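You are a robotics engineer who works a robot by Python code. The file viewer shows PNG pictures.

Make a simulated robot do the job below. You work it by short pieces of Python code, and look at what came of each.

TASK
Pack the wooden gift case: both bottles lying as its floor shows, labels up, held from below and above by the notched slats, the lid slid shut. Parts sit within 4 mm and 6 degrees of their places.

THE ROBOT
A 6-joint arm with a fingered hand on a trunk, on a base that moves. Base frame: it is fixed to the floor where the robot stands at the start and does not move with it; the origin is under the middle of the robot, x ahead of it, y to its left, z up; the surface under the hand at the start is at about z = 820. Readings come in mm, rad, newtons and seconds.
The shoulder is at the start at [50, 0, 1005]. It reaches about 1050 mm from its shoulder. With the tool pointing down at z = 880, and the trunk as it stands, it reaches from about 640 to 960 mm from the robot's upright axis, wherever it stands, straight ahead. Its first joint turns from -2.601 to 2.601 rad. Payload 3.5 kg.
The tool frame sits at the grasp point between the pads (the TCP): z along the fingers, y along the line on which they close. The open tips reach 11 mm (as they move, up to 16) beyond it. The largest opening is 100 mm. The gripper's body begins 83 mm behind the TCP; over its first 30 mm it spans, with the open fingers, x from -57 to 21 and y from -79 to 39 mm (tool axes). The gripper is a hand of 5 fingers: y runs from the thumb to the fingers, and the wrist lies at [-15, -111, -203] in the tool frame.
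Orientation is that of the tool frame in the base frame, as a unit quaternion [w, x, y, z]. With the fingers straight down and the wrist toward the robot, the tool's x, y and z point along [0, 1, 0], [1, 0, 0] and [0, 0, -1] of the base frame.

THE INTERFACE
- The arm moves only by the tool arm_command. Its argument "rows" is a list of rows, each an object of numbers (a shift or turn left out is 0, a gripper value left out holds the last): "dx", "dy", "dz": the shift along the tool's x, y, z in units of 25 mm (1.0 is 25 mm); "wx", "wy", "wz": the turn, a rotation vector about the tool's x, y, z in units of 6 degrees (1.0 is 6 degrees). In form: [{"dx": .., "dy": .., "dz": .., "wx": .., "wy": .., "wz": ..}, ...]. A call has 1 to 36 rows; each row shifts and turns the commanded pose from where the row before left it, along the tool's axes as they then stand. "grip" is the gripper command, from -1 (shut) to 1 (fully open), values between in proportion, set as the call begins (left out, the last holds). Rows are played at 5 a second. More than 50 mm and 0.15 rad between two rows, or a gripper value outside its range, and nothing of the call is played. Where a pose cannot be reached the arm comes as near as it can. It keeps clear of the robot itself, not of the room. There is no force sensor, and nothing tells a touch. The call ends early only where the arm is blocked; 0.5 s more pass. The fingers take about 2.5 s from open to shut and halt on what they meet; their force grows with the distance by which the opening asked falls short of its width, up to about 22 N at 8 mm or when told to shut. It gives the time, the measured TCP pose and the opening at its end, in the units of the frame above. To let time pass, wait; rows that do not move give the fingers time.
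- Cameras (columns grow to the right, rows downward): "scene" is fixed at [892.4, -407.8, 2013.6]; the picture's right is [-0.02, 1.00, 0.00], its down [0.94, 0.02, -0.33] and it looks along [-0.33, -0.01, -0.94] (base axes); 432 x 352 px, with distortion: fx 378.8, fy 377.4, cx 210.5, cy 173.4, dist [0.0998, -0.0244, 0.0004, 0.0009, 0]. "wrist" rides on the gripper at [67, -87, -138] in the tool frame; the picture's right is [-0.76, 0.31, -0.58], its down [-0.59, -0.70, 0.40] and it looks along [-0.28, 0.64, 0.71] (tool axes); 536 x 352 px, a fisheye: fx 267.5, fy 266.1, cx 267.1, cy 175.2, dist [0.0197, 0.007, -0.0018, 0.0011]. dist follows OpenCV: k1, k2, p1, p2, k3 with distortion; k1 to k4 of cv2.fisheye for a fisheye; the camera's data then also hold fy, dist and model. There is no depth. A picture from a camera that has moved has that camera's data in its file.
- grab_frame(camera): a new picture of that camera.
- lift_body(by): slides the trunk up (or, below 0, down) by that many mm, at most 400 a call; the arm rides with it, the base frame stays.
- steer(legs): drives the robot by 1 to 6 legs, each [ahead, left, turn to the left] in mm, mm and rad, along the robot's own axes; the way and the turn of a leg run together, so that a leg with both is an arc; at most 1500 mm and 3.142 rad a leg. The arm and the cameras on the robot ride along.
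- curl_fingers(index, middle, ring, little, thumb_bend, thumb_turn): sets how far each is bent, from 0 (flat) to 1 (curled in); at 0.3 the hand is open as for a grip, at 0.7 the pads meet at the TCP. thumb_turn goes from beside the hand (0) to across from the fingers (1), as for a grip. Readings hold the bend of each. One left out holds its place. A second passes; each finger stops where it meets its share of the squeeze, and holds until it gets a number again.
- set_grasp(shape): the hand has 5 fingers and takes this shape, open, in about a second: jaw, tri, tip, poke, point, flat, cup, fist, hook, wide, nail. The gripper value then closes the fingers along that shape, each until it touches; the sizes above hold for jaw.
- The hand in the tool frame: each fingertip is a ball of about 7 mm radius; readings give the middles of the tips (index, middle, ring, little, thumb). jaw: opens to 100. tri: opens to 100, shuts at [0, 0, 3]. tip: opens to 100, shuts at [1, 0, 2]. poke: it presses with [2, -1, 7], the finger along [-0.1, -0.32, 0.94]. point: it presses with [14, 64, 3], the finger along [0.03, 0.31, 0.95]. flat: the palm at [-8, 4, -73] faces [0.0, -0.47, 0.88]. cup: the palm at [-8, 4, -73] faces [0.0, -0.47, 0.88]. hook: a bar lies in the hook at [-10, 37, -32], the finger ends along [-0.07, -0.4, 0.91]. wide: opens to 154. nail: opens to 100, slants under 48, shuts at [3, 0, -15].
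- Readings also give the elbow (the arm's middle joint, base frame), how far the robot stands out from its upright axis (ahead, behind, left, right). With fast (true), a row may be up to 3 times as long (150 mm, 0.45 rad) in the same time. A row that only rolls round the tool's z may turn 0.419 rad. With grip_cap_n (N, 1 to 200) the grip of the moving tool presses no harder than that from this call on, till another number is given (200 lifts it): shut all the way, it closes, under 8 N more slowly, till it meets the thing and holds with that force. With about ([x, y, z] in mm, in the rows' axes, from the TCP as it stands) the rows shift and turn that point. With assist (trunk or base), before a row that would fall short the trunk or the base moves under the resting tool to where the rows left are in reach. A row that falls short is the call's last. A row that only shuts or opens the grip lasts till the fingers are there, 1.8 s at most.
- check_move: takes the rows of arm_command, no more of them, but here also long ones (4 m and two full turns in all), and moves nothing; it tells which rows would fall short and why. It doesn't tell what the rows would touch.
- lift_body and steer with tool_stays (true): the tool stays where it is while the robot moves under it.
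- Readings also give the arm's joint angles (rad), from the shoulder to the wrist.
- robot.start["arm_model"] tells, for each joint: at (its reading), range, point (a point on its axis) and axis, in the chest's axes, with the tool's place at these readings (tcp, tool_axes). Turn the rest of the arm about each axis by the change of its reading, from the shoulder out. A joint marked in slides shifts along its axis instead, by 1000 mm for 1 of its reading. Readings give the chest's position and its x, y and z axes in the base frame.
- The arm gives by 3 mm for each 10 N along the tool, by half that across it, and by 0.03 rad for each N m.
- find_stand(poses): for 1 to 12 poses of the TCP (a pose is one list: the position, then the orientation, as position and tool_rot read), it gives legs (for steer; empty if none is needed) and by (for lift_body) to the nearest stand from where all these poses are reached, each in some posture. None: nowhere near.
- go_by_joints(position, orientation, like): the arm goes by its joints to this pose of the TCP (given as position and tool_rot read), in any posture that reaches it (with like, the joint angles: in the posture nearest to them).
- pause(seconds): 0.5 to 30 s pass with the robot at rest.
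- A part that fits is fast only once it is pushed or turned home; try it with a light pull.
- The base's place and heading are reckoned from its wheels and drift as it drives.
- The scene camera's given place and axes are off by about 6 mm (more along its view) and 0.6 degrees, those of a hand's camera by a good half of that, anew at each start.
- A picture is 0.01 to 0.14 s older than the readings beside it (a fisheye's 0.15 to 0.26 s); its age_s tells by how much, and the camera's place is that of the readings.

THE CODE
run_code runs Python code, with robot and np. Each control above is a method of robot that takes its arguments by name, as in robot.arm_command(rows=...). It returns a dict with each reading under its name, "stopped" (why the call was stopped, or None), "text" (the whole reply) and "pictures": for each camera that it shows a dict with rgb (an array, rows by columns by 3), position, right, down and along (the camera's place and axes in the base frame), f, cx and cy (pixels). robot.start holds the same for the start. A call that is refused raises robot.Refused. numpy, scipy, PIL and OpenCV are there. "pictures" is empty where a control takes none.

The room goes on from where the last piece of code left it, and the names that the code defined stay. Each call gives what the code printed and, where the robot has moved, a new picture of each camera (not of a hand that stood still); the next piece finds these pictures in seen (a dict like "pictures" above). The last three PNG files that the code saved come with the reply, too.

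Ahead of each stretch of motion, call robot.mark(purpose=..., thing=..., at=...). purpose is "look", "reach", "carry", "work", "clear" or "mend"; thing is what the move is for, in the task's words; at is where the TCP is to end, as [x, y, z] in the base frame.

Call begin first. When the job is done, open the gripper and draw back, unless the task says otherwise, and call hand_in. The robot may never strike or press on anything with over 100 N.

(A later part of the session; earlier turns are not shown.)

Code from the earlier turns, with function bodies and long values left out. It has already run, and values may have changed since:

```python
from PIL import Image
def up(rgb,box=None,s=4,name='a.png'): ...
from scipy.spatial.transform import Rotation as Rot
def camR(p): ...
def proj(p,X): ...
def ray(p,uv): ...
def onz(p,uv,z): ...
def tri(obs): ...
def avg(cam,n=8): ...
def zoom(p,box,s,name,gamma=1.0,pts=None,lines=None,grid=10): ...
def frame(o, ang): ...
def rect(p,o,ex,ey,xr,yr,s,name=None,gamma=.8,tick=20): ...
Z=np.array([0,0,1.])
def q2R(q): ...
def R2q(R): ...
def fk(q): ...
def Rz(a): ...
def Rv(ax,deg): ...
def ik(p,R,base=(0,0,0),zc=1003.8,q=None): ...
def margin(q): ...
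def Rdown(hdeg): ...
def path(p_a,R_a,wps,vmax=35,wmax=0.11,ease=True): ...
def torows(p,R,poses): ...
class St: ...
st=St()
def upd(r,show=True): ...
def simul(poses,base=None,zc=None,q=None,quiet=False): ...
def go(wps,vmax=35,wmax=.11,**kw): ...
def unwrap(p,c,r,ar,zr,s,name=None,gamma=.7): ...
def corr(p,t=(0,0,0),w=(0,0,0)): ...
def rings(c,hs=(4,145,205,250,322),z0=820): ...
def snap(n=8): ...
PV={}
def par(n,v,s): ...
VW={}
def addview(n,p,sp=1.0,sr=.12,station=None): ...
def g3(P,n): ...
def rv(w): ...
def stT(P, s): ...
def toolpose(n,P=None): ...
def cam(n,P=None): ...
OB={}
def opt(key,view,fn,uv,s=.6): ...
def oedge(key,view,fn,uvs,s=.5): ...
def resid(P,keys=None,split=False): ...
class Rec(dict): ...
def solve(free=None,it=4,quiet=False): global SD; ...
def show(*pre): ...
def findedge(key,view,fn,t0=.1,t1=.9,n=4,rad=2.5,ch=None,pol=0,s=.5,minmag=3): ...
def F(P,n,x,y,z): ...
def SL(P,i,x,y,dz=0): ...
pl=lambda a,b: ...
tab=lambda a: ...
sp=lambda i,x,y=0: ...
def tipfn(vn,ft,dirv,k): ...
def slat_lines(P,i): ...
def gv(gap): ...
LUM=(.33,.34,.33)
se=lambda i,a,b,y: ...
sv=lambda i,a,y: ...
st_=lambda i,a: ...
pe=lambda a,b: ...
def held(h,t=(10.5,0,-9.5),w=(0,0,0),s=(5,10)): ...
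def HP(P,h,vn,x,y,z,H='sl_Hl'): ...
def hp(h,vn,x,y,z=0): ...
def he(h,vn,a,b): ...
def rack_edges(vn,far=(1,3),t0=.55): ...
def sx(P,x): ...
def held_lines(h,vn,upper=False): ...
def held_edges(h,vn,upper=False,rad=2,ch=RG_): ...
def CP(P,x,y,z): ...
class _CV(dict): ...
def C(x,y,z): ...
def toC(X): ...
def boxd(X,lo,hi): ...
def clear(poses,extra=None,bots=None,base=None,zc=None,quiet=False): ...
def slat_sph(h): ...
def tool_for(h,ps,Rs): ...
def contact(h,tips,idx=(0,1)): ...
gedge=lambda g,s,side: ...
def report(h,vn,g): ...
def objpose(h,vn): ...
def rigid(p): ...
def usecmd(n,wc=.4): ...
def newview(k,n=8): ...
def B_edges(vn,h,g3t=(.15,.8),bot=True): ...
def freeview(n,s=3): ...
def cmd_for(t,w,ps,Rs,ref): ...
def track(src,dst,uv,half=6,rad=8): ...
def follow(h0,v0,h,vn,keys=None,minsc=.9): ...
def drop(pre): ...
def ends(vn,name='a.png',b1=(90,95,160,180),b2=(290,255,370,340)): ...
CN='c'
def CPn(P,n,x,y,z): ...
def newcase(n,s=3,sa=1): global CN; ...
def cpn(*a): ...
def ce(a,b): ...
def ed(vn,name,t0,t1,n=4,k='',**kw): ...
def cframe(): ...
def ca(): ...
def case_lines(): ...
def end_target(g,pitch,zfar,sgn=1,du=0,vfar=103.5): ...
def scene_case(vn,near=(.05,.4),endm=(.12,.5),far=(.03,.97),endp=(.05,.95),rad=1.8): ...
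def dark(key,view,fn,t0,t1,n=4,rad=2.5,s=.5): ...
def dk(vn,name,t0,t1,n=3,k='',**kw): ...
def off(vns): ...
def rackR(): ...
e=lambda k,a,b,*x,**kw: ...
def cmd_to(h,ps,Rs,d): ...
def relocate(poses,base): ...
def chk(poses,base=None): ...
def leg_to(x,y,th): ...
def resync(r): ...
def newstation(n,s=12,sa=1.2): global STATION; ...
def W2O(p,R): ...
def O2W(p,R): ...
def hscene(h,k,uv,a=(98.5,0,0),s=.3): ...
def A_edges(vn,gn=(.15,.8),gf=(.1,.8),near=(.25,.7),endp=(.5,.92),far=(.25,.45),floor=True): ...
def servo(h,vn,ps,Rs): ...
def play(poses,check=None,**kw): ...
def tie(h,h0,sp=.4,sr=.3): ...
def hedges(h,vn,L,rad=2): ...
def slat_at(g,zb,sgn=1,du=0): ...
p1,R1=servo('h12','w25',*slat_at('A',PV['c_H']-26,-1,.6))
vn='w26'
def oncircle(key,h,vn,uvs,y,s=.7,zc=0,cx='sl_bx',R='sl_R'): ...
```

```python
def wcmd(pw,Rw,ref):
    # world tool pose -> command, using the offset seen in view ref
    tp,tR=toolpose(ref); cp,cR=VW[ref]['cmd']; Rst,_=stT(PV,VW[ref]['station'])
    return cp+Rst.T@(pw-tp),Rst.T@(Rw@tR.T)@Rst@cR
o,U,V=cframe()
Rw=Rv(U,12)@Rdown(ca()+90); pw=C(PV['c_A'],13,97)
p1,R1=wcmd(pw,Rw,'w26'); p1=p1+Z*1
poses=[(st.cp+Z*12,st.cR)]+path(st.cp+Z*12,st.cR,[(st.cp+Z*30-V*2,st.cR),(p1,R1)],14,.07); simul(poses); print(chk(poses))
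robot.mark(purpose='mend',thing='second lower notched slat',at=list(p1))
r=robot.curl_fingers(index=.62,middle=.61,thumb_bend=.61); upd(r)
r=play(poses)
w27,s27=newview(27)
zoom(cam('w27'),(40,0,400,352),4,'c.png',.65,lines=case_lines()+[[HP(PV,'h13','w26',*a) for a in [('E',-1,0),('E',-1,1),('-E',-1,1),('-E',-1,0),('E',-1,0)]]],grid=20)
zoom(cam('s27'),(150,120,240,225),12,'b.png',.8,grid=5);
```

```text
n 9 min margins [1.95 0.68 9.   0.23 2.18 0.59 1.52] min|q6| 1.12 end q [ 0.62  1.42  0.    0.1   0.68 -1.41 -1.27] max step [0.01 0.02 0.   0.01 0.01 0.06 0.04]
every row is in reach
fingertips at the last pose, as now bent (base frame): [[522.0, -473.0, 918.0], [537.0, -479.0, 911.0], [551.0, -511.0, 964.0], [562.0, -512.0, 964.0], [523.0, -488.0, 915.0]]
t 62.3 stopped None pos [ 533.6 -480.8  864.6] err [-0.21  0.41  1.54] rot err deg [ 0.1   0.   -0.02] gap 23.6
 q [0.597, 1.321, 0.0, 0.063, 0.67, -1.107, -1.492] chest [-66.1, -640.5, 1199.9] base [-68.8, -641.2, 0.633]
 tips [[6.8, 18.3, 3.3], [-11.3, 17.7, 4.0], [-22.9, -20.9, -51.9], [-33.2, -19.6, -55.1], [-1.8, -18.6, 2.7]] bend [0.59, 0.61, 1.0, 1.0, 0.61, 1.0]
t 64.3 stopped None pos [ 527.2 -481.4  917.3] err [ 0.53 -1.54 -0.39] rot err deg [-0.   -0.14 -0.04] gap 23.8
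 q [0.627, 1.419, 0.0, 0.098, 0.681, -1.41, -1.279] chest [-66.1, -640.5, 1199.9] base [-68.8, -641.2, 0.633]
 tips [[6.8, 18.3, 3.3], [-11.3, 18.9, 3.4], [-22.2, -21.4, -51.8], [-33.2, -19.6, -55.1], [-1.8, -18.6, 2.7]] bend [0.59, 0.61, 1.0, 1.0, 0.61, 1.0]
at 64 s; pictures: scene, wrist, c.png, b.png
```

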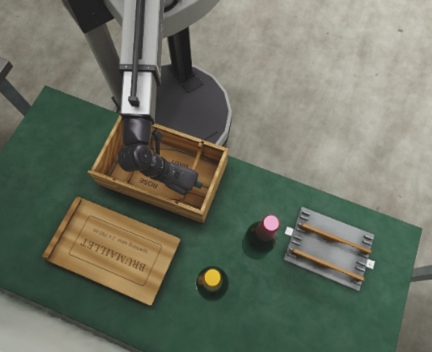

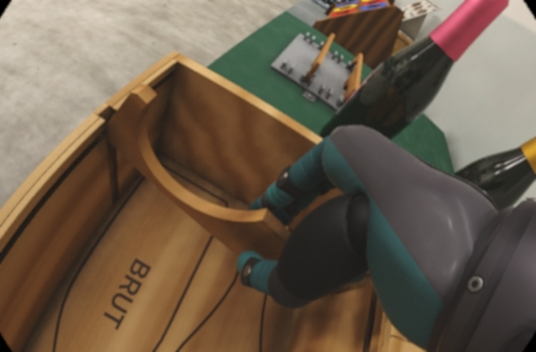

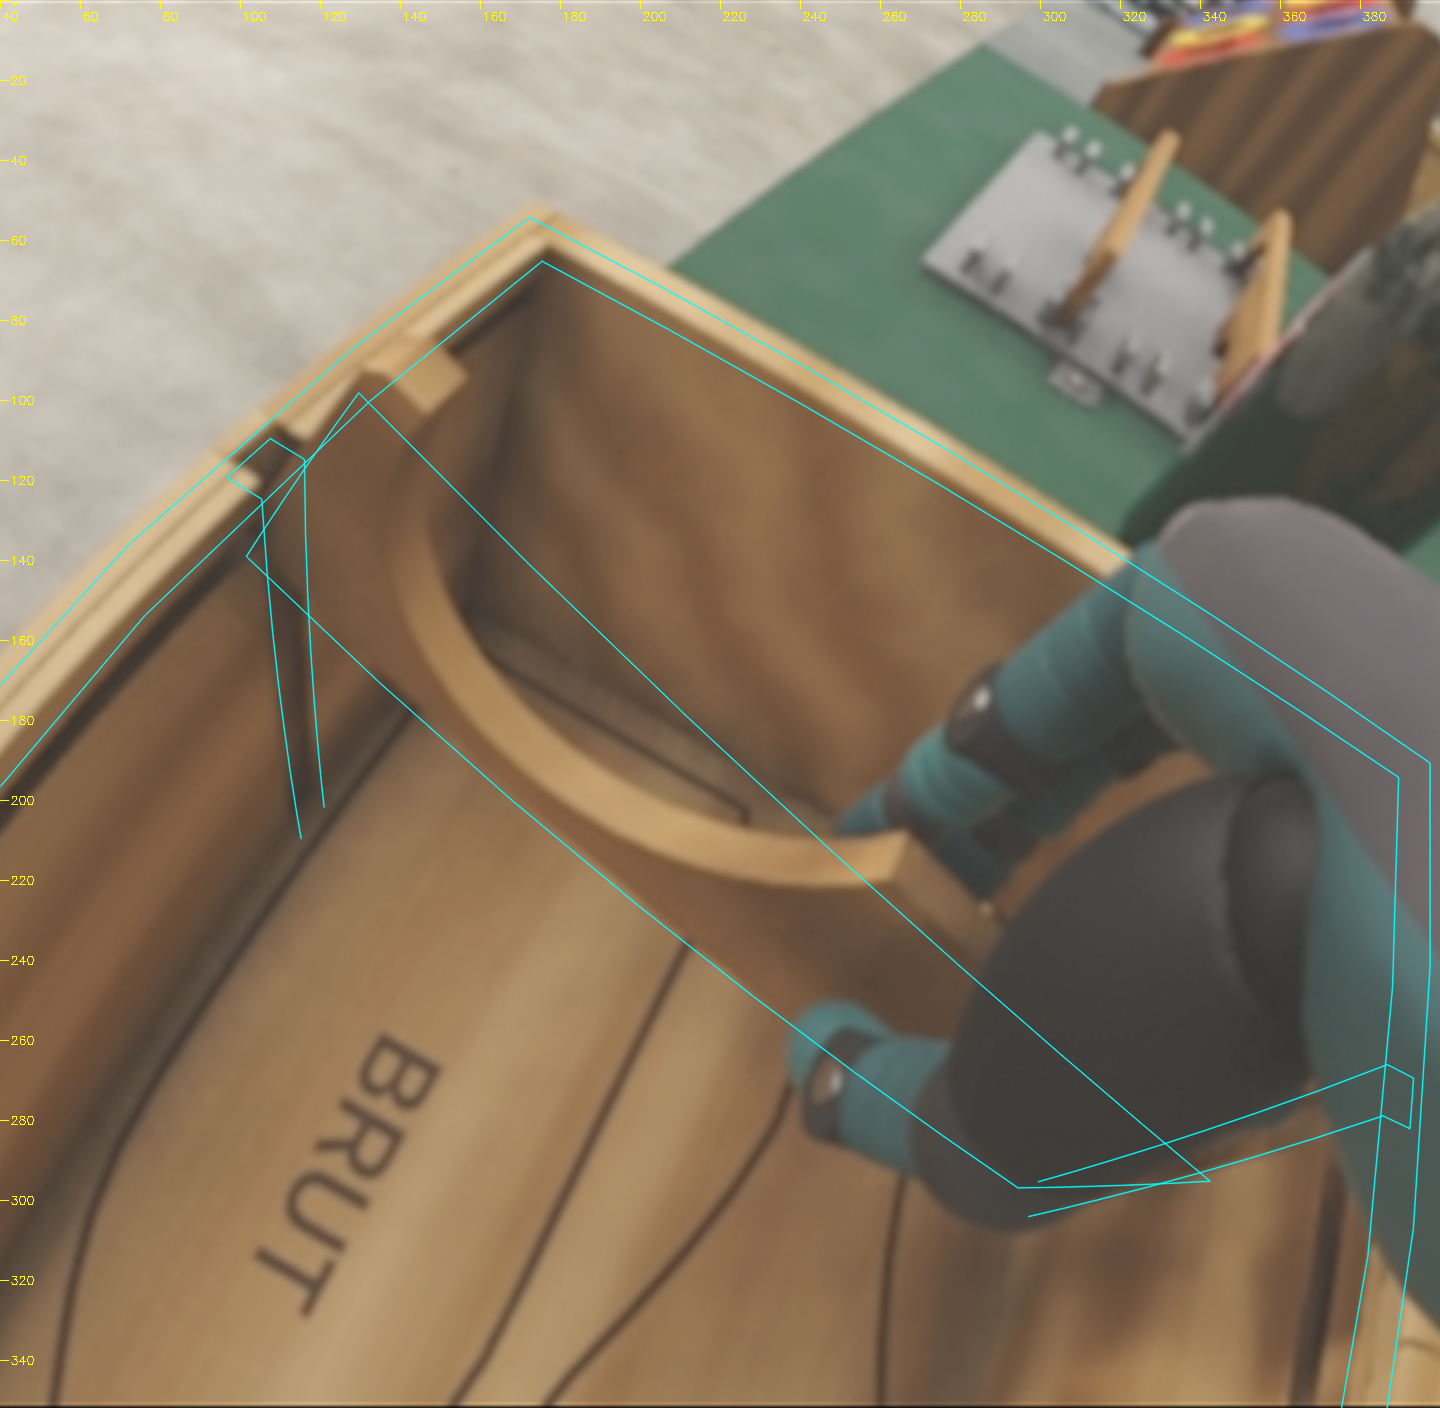

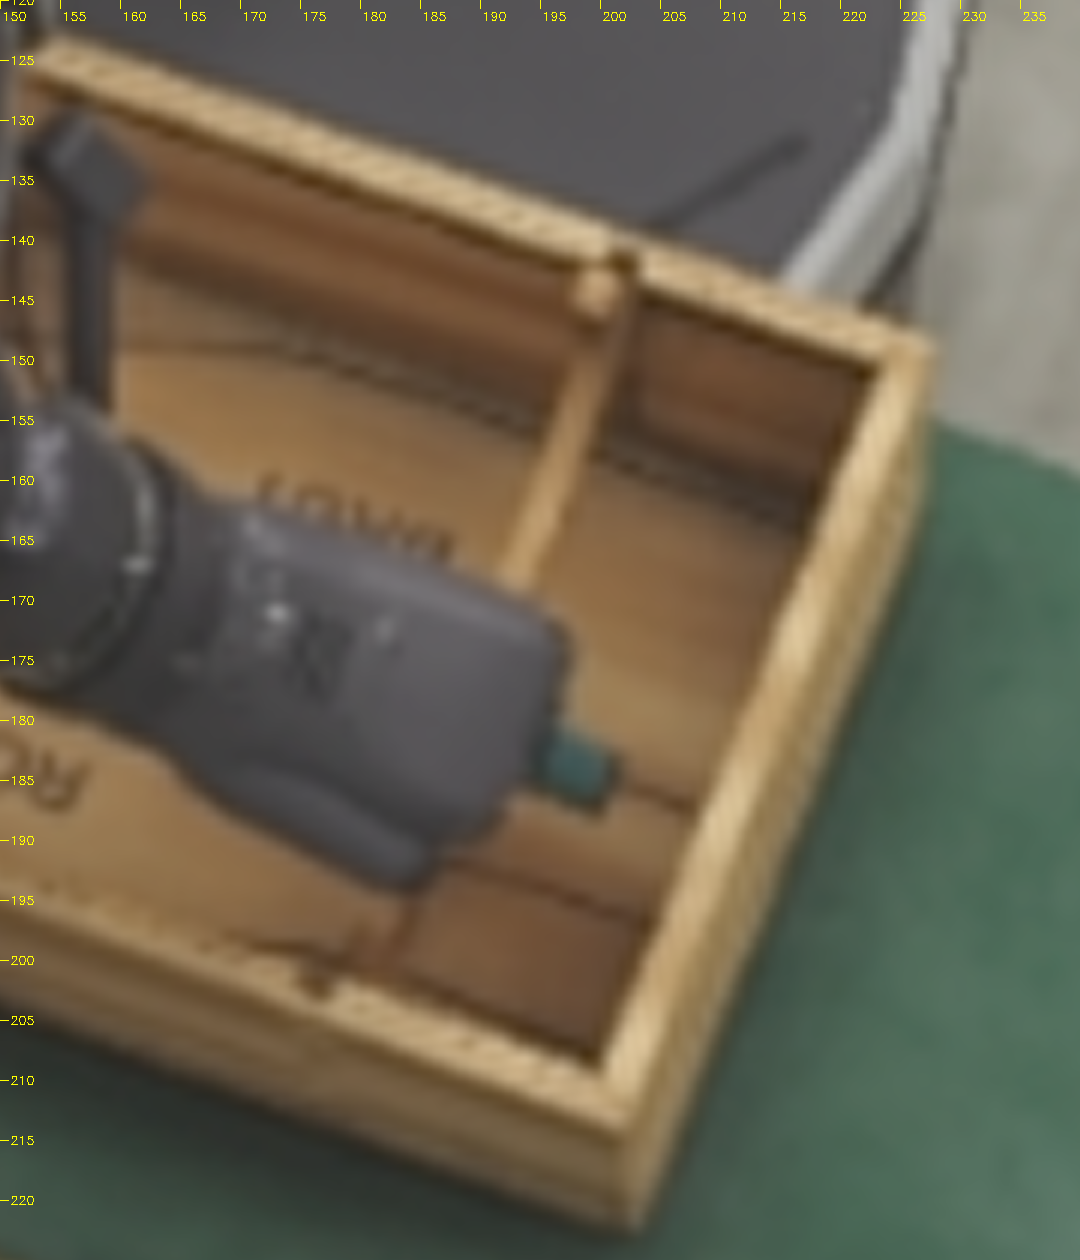

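```python
import inspect
print([k for k in OB if k.startswith('h13') or '26' in k or '27' in k])
zoom(cam('w27'),(0,0,536,352),2.4,'a.png',0.7,lines=held_lines('h13','w26')+case_lines(),grid=50)
zoom(cam('w27'),(0,0,536,352),2.4,'b.png',0.7,grid=50)
zoom(cam('s27'),(100,60,330,290),4,'c.png',0.8,grid=20)
show('c_','c4','sl_','h13')
```

```text
['cs26_0', 'cs26_1', 'cs26_2', 'cs26_3', 'c26_0', 'c26_1', 'c26_2', 's26far', 's26farb', 's26endp', 's26endpi', 's26endm', 's26endmi', 's26near', 's26neari', 'w26bO', 'w26bI', 'w26bB', 'w26endpi', 'w26g3', 'w26g4', 'w26endp', 'h13b', 'h13c', 'h13n', 'h13f', 'h13s26_98.5', 'h13in']
sl_L=103.15±0.26  sl_T=4.65±0.05  sl_Hl=50.21±0.36  sl_Hu=51.49±0.49  sl_a=-71.52±0.33  sl_b=-26.41±0.41  sl_c=5.15±0.48  sl_d=93.85±0.36  sl_bv=0.30±0.00  sl_E=103.51±0.35  sl_ch=1.94±0.15  c_x=486.61±0.53  c_y=-580.52±0.51  c_a=-20.75±0.10  c_L=183.20±0.36  c_W=109.83±0.23  c_T=10.13±0.10  c_H=126.18±1.23  c_F=7.31±1.41  c_E=111.78±1.25  c_A=100.91±0.38  c_B=-99.85±0.30  c_gw=4.92±0.07  c_gd=6.97±0.27  c_TE=10.53±0.12  c_bl=162.85±0.55  c_bv=48.80±0.20  c_br=43.68±0.19  c_nr=20.09±0.54  c_bo=0.63±0.30  c_Hl=124.00±0.00  c_G1=118.00±0.00  c_G0=107.47±1.48  c_To=5.50±0.00  c4_x=480.34±0.63  c4_y=-579.08±0.59  c4_a=-19.31±0.18  h13tx=4.32±1.12  h13wx=2.04±2.49  h13ty=0.95±1.19  h13wy=27.89±0.53  h13tz=-70.77±1.71  h13wz=0.79±0.79  sl_R=43.23±0.58  sl_bx=49.62±0.85
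at 64 s; pictures: a.png, b.png, c.png
```

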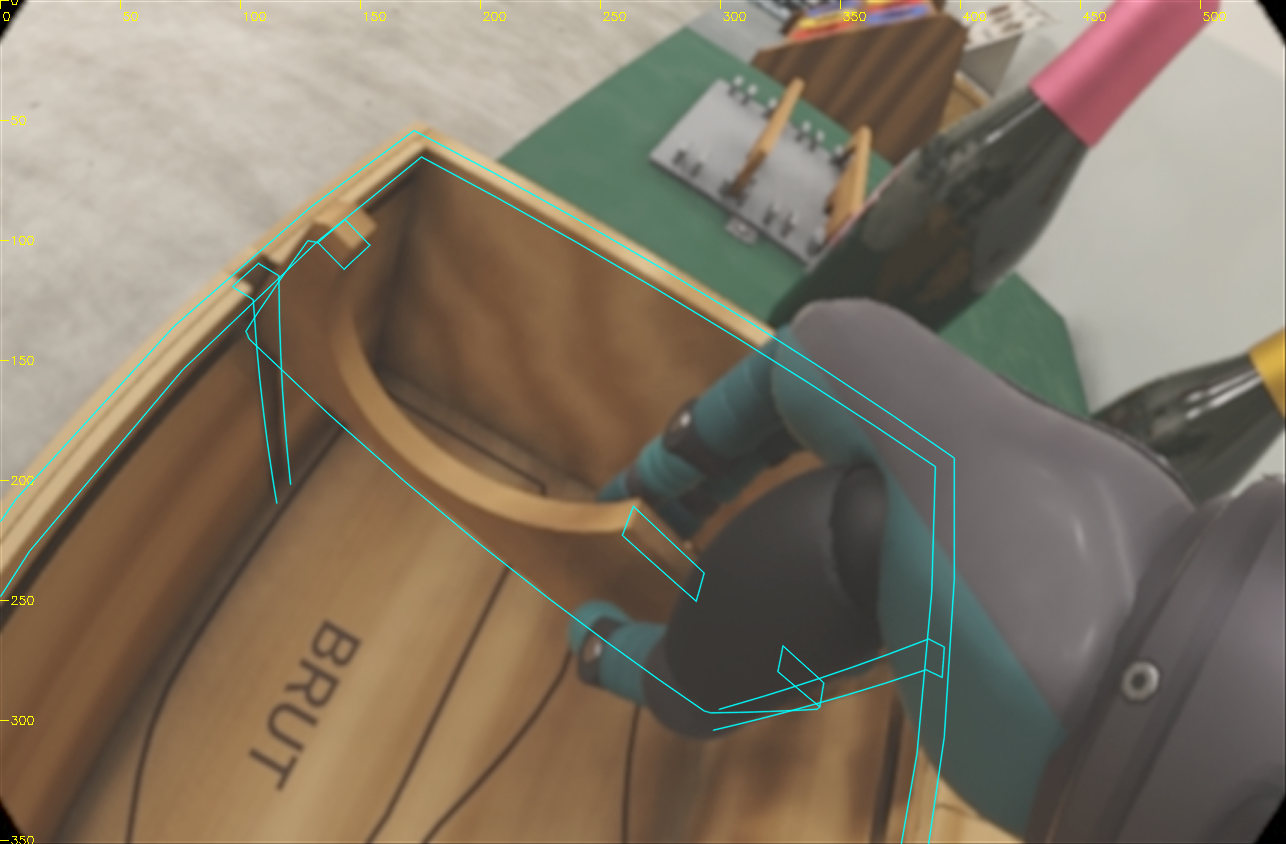

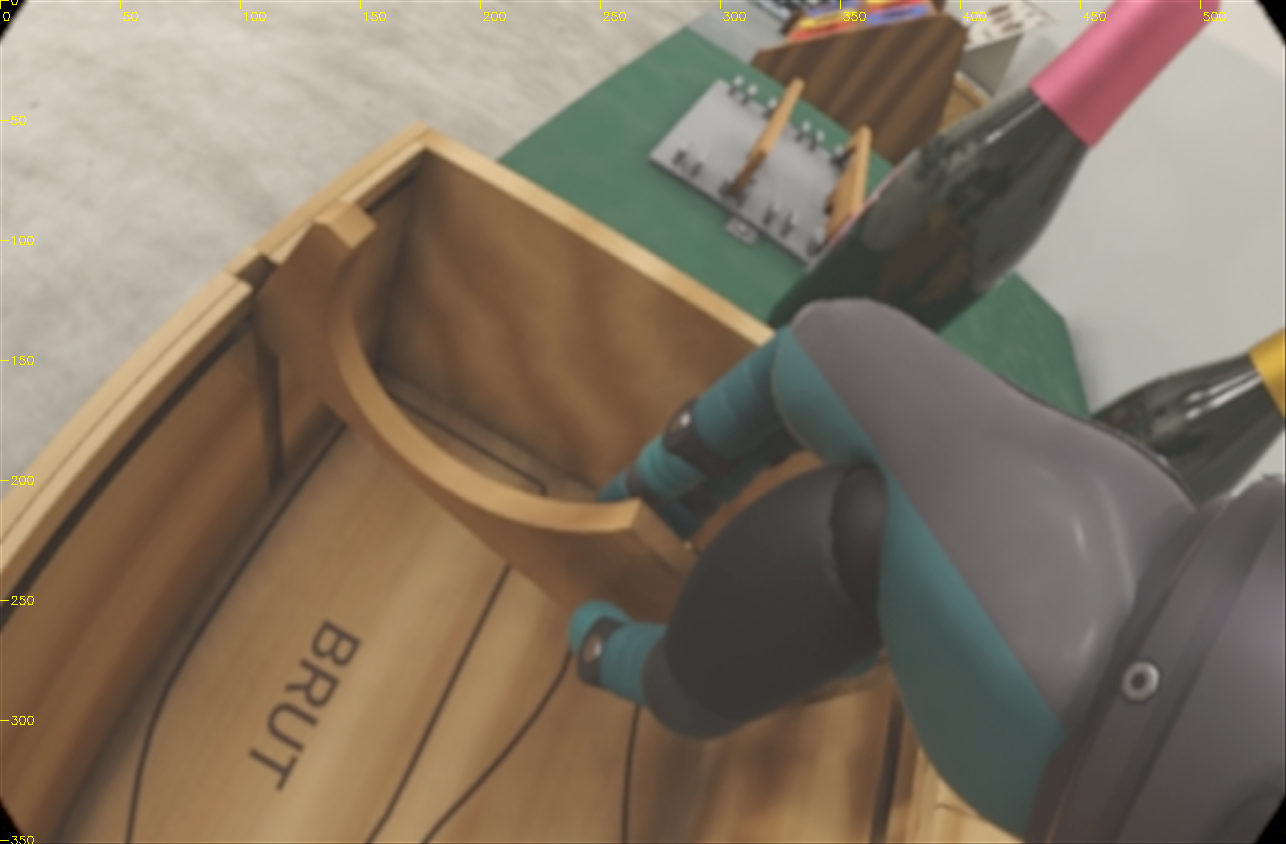

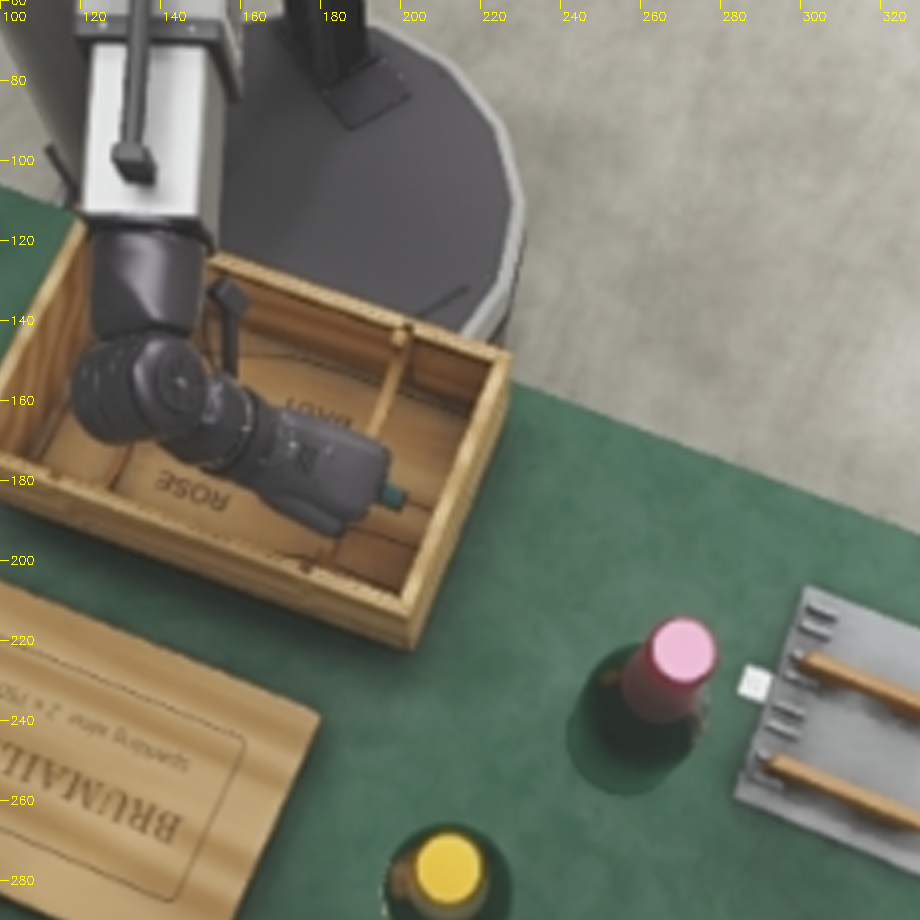

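```python
zoom(cam('w27'),(80,40,200,160),7,'a.png',0.75,grid=10)
zoom(cam('w27'),(220,180,340,300),7,'b.png',0.6,grid=10)
print(st.r['fingertips'],st.r['bend'], st.cp, st.p)
print(toC(toolpose('w27')[0]))
for a in [('E',0,1),('-E',0,1),('E',0,0),('-E',0,0)]: print(a,toC(HP(PV,'h13','w26',*a)))
```

```text
[[6.8, 18.3, 3.3], [-11.3, 18.9, 3.4], [-22.2, -21.4, -51.8], [-33.2, -19.6, -55.1], [-1.8, -18.6, 2.7]] [0.59, 0.61, 1.0, 1.0, 0.61, 1.0] [ 526.67 -479.86  917.69] [ 527.2 -481.4  917.3]
[99.94 13.73 97.59]
('E', 0, 1) [ 100.66 -104.09  109.53]
('-E', 0, 1) [100.31  85.32  25.96]
('E', 0, 0) [101.93 -83.83 155.44]
('-E', 0, 0) [101.58 105.58  71.88]
at 64 s; pictures: a.png, b.png
```

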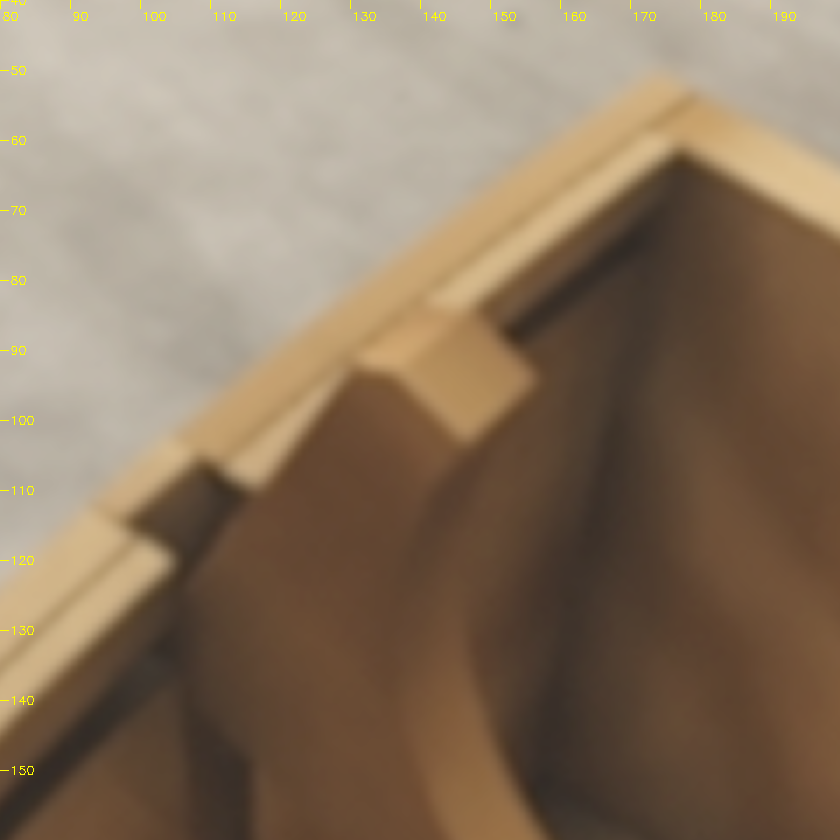

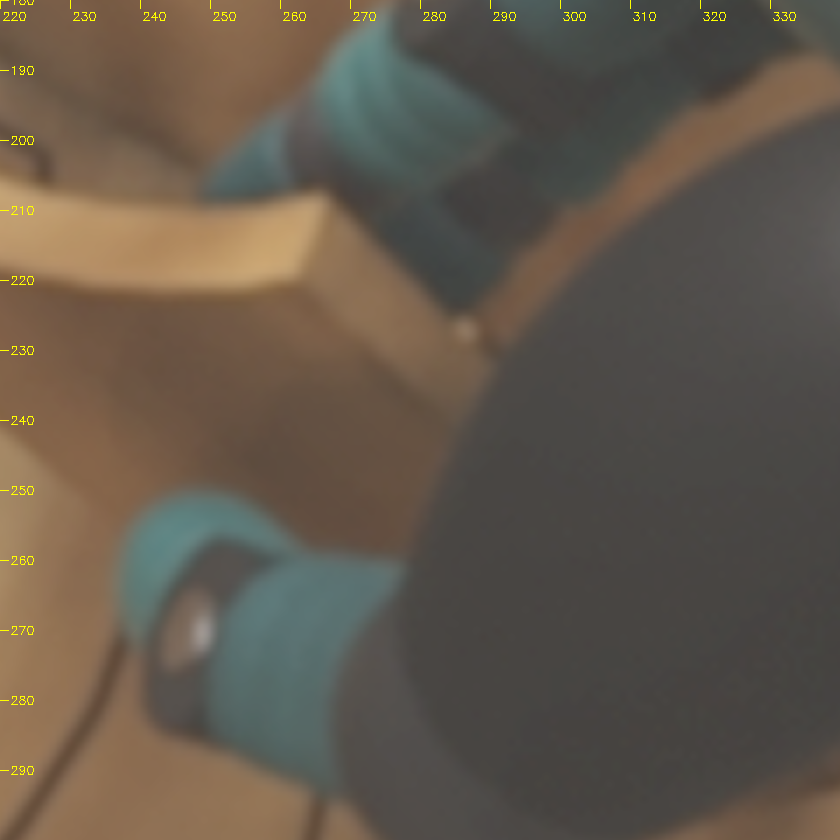

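```python
opt('c27_0','w27',cpn('A+gw','-(W-T)','H'),(117,110.3),.7)
opt('c27_1','w27',cpn('A-gw','-(W-T)','H'),(105.2,120.3),.7)
opt('c27_2','w27',cpn('L-TE','-W+T','H'),(177,61.5),.7)
opt('c27_3','w27',cpn('L','-W','H'),(174,50),.8)
p,R=objpose('h13','w26'); tp,tR=toolpose('w27')
held('h14',tR.T@(p-tp),np.degrees(Rot.from_matrix(tR.T@R).as_rotvec()))
opt('h14a','w27',hp('h14','w27','d',-1),(146.5,103.5)); opt('h14b','w27',hp('h14','w27','d',1),(157,94))
opt('h14c','w27',hp('h14','w27','c',1),(266.5,207.5)); opt('h14d','w27',hp('h14','w27','c',-1),(262,220))
hscene('h14',27,(199.6,144.3))
fr=lambda n:n.startswith(('h14','w27','T1','c4'))
solve(fr)
scene_case('s27',near=(.05,.35),endm=(.12,.5))
for nm,a,b in (('bO',.2,.9),('bI',.6,.95),('bB',.1,.9)): print(nm,len(dk('w27',nm,a,b)))
print(len(ed('w27','endp',.45,.92)),len(ed('w27','endpi',.45,.9)),len(ed('w27','near',.03,.5,5,ch=(1,0,-1))))
hedges('h14','w27',{'bot':((85,-1,1),(10,-1,1),0,1,6,LUM)},rad=3)
solve(fr); show('h14','w27','T1','c4')
for a in [('E',0,1),('-E',0,1),('E',0,0),('-E',0,0)]: print(a,toC(HP(PV,'h14','w27',*a)))
print('tool',toC(toolpose('w27')[0]))
zoom(cam('w27'),(0,0,536,352),2.4,'a.png',0.7,lines=held_lines('h14','w27')+case_lines(),grid=50)
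```

```text
rms 0.5 worst [('h3sb', np.float64(2.2)), ('h10_7', np.float64(2.1)), ('w3s1f', np.float64(2.1)), ('h7_6', np.float64(1.9)), ('w24near2', np.float64(1.9)), ('h13c', np.float64(1.9))]
bO 0
bI 3
bB 3
4 4 4
rms 0.51 worst [('h3sb', np.float64(2.2)), ('h10_7', np.float64(2.1)), ('w3s1f', np.float64(2.1)), ('w24near2', np.float64(1.9)), ('h7_6', np.float64(1.9)), ('h13c', np.float64(1.9))]
T1tx=-1.93±0.69  T1wx=-0.01±0.06  T1ty=0.89±1.08  T1wy=-0.04±0.04  T1tz=-0.44±0.49  T1wz=-0.89±0.05  c4_x=480.21±0.20  c4_y=-579.06±0.19  c4_a=-19.38±0.09  w27tx=0.79±0.18  w27wx=-0.09±0.10  w27ty=-0.33±0.43  w27wy=-0.28±0.10  w27tz=-1.51±0.30  w27wz=0.15±0.10  h14tx=6.97±0.17  h14wx=3.13±0.36  h14ty=2.08±0.43  h14wy=12.61±0.71  h14tz=-19.07±0.54  h14wz=0.46±0.55
('E', 0, 1) [  99.49 -103.33  112.14]
('-E', 0, 1) [97.41 85.74 27.84]
('E', 0, 0) [102.24 -82.89 157.92]
('-E', 0, 0) [100.16 106.18  73.62]
tool [99.14 14.7  95.69]
at 64 s; pictures: a.png
```

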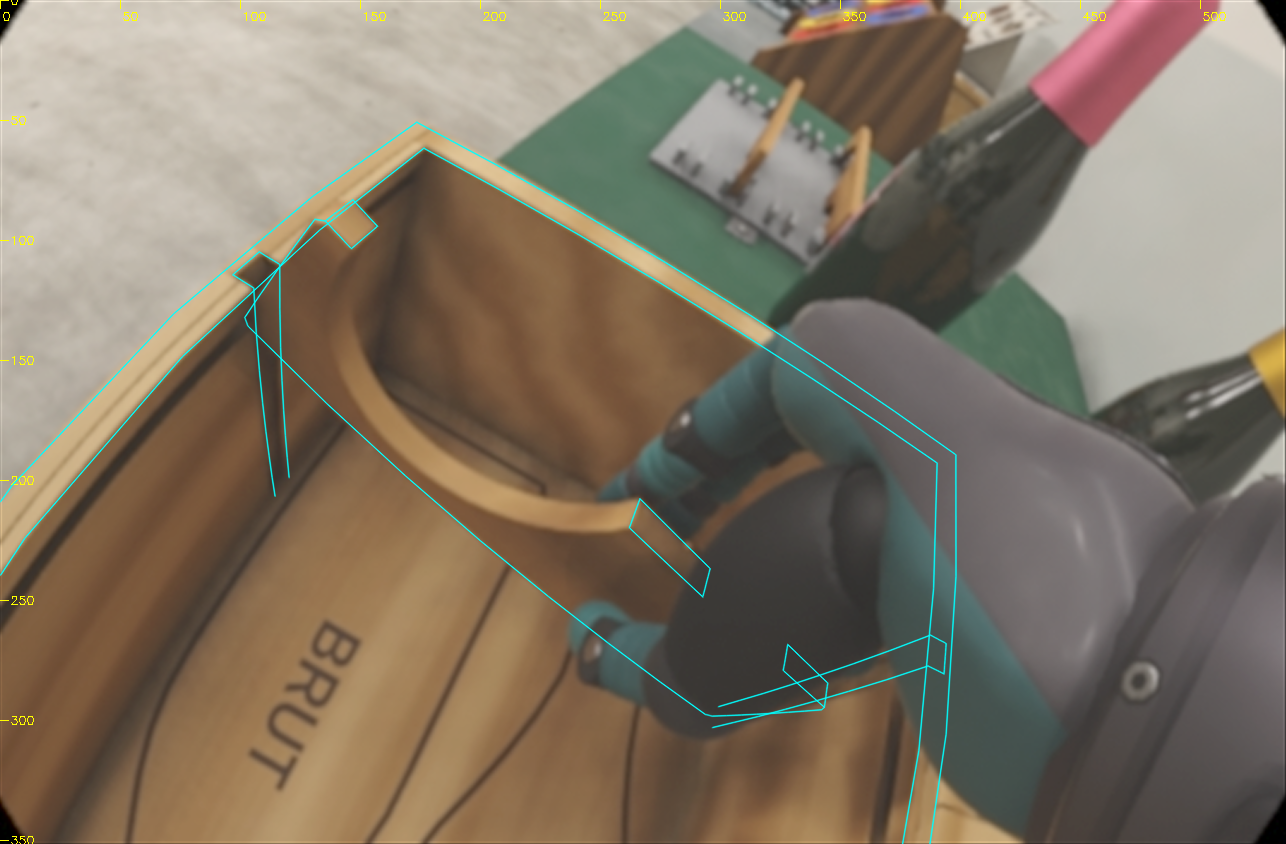

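```python
o,U,V=cframe()
ims=[]
for vn in ['w24','w25','w26','w27']:
    c=cam(vn); print(vn,toC(c['position']).round(0))
def enh(im,lo=None,hi=None):
    im=im.astype(float); lo=np.percentile(im,1) if lo is None else lo; hi=np.percentile(im,90) if hi is None else hi
    return np.clip((im-lo)/(hi-lo)*255,0,255).astype(np.uint8)
for vn in ['w26','w27']:
    im=rect(cam(vn),C(PV['c_A'],-PV['c_W']+PV['c_T'],0),U,-Z,(-25,25),(-135,0),6,None,1.0,tick=0); ims.append(enh(im))
for vn in ['s26','s27']:
    im=rect(cam(vn),C(PV['c_A'],-PV['c_W']+PV['c_T'],0),U,-Z,(-25,25),(-135,0),6,None,1.0,tick=0); ims.append(enh(im))
Image.fromarray(np.hstack(ims)).save('a.png')
print([ (n,toC(cam(n)['position']).round(0).tolist()) for n in VW if n[0]=='w'])
```

```text
w24 [ 16. -56. 310.]
w25 [ 16. -56. 291.]
w26 [ 17. -57. 177.]
w27 [ 17. -25. 247.]
[('w0', [421.0, -3.0, 420.0]), ('w1', [422.0, -3.0, 614.0]), ('w2', [612.0, -102.0, 358.0]), ('w3', [629.0, -103.0, 226.0]), ('w4', [630.0, -104.0, 189.0]), ('w5', [628.0, -103.0, 263.0]), ('w6', [159.0, 45.0, 381.0]), ('w7', [-0.0, 44.0, 321.0]), ('w8', [-7.0, 44.0, 309.0]), ('w9', [-7.0, 46.0, 308.0]), ('w10', [-8.0, 49.0, 314.0]), ('w11', [-12.0, 73.0, 306.0]), ('w12', [-9.0, 71.0, 301.0]), ('w13', [-9.0, 71.0, 301.0]), ('w14', [-1.0, 54.0, 309.0]), ('w15', [-1.0, 55.0, 297.0]), ('w16', [-1.0, 51.0, 191.0]), ('w17', [-1.0, 51.0, 185.0]), ('w18', [19.0, 44.0, 321.0]), ('w19', [633.0, -18.0, 222.0]), ('w20', [630.0, -20.0, 187.0]), ('w21', [625.0, -18.0, 281.0]), ('w22', [296.0, -123.0, 385.0]), ('w23', [-8.0, -20.0, 383.0]), ('w24', [16.0, -56.0, 310.0]), ('w25', [16.0, -56.0, 291.0]), ('w26', [17.0, -57.0, 177.0]), ('w27', [17.0, -25.0, 247.0])]
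at 64 s; pictures: a.png
```

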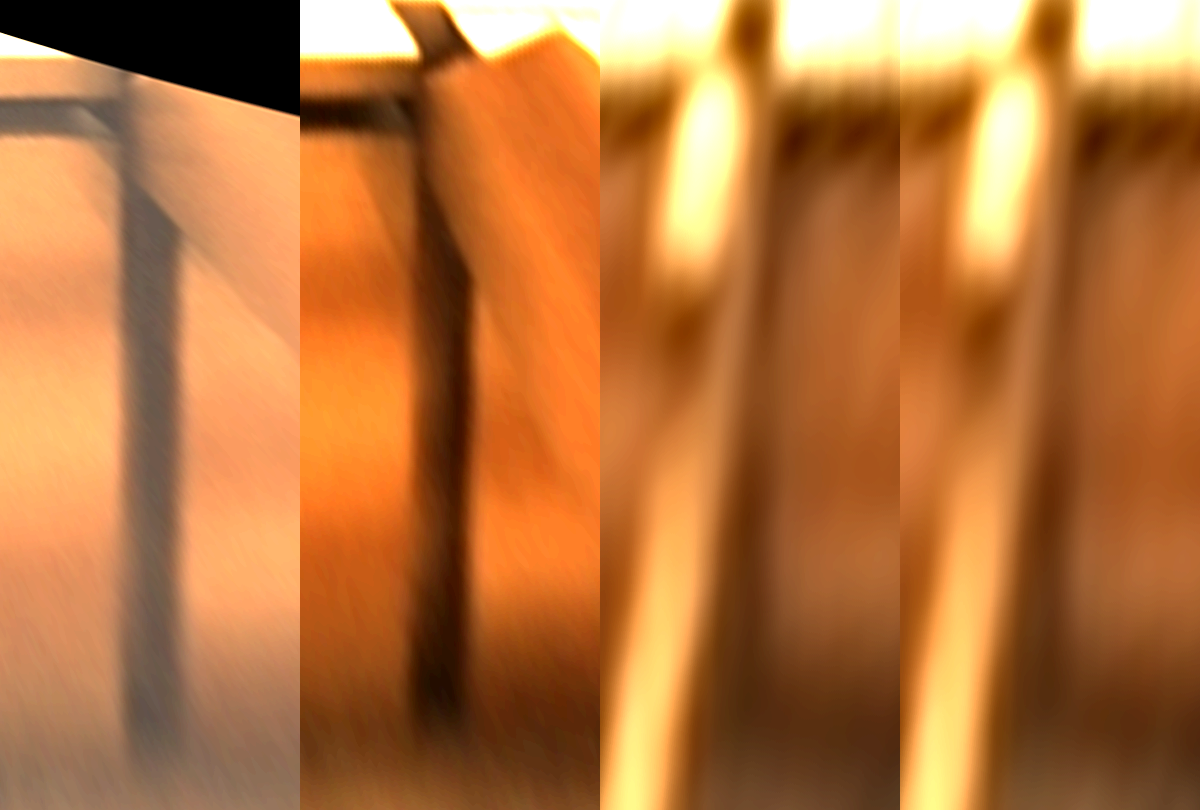

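```python
def ingroove(h,vn,g,pts,s=.3):
    n=CN
    def f(P):
        a=np.radians(P[n+'_a']); U=np.array([-np.sin(a),np.cos(a),0]); o=F(P,n,0,0,0)
        return np.array([(HP(P,h,vn,*q)-o)@U-P['c_'+g] for q in pts])
    OB[h+'in']=('f',None,f,None,s)
ingroove('h14','w27','A',[('E',0,1),('-E',0,0)])
solve(fr); show('h14','w27')
for a in [('E',0,1),('-E',0,1),('E',0,0),('-E',0,0)]: print(a,toC(HP(PV,'h14','w27',*a)))
print('tool',toC(toolpose('w27')[0]))
robot.mark(purpose='mend',thing='lower notched slat',at=[float(x) for x in st.cp+9*Z])
r=upd(robot.curl_fingers(index=.7,middle=.7,thumb_bend=.7))
go([(st.cp+9*Z,st.cR)],vmax=4)
newview(28)
tie('h15','h14',2,3)
zoom(cam('w28'),(0,0,536,352),2.4,'a.png',0.7,lines=held_lines('h15','w28')+case_lines(),grid=50)
```

```text
rms 0.51 worst [('h3sb', np.float64(2.2)), ('h10_7', np.float64(2.1)), ('w3s1f', np.float64(2.1)), ('w24near2', np.float64(1.9)), ('h7_6', np.float64(1.9)), ('h13c', np.float64(1.9))]
w27tx=0.76±0.18  w27wx=-0.12±0.10  w27ty=0.20±0.34  w27wy=-0.31±0.10  w27tz=-1.85±0.26  w27wz=0.17±0.10  h14tx=6.98±0.17  h14wx=3.10±0.36  h14ty=2.28±0.31  h14wy=12.45±0.40  h14tz=-18.77±0.44  h14wz=0.60±0.17
('E', 0, 1) [ 100.49 -103.64  111.07]
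('-E', 0, 1) [98.04 85.73 27.46]
('E', 0, 0) [103.24 -83.36 156.92]
('-E', 0, 0) [100.79 106.01  73.31]
tool [99.75 14.46 95.34]
t 65.5 stopped None pos [ 527.2 -481.   917.1] err [ 0.53 -1.14 -0.59] rot err deg [-0.   -0.14 -0.04] gap 6.1
 q [0.627, 1.419, 0.0, 0.098, 0.681, -1.41, -1.279] chest [-66.0, -640.3, 1199.9] base [-68.8, -641.2, 0.633]
 tips [[5.3, 11.5, 3.9], [-10.1, 11.3, 5.1], [-22.2, -21.4, -51.8], [-33.2, -19.6, -55.1], [-0.1, -9.2, 3.2]] bend [0.67, 0.65, 1.0, 1.0, 0.69, 1.0]
t 66.9 stopped None pos [ 525.9 -480.6  926.6] err [-0.77 -0.74 -0.09] rot err deg [-0.   -0.14 -0.04] gap 5.9
 q [0.627, 1.433, 0.0, 0.096, 0.679, -1.421, -1.271] chest [-65.8, -640.3, 1199.9] base [-68.8, -641.2, 0.633]
 tips [[5.3, 11.5, 3.9], [-12.6, 10.6, 5.6], [-22.2, -21.4, -51.8], [-33.2, -19.6, -55.1], [-0.8, -8.8, 3.2]] bend [0.67, 0.65, 1.0, 1.0, 0.7, 1.0]
at 67 s; pictures: scene, wrist, a.png
```

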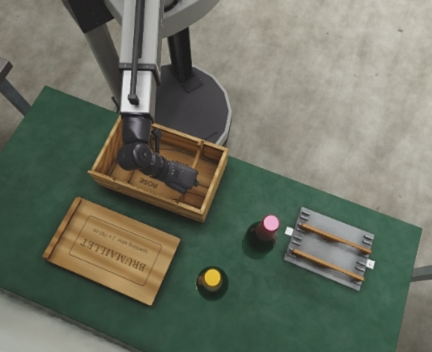

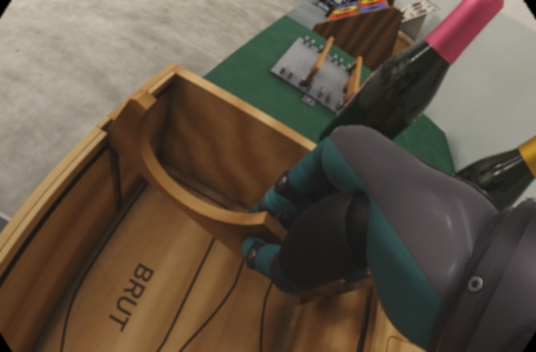

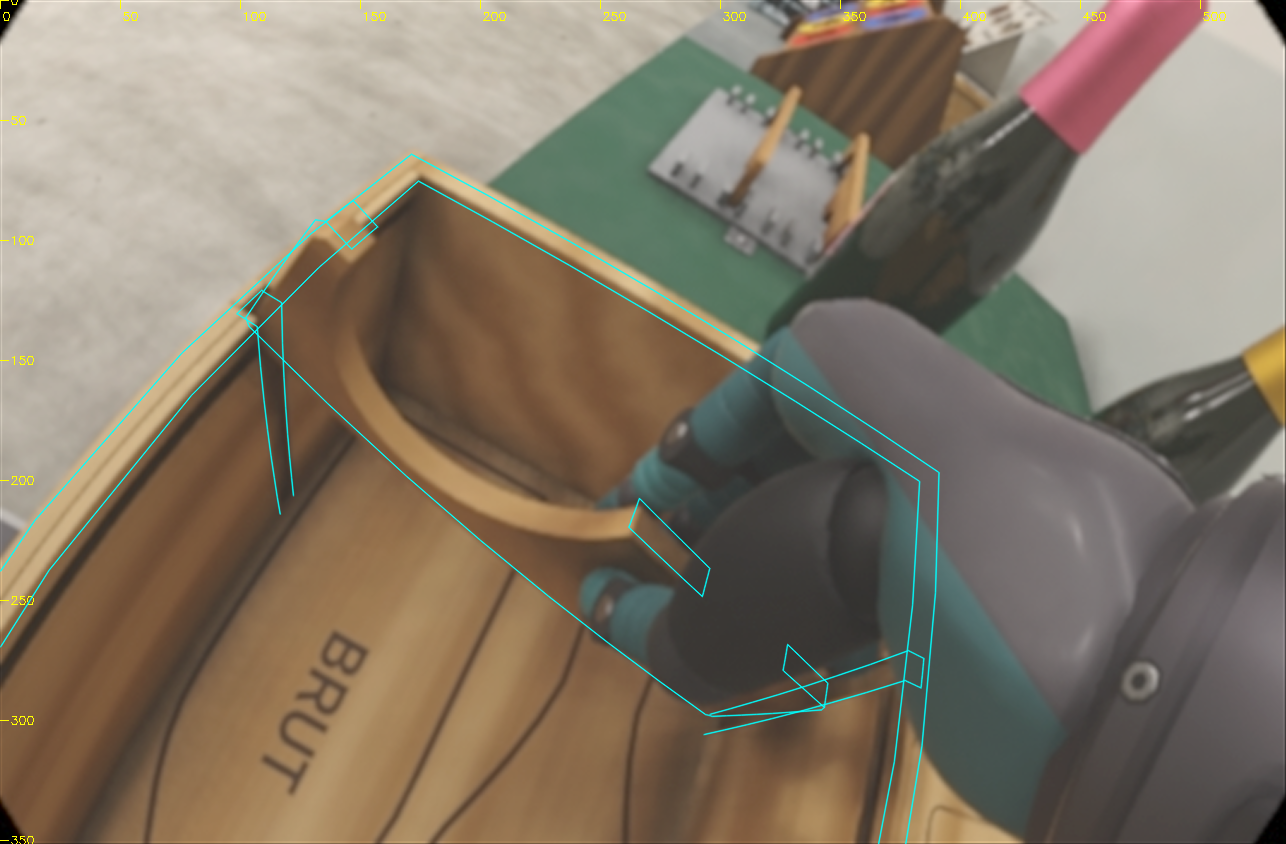

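```python
zoom(cam('w28'),(80,50,200,170),7,'a.png',0.75,grid=10)
zoom(cam('w28'),(220,180,380,320),6,'b.png',0.6,grid=10)
zoom(cam('s28'),(160,125,235,220),9,'c.png',0.8,grid=10,lines=held_lines('h15','w28'))
```

```text
at 67 s; pictures: a.png, b.png, c.png
```

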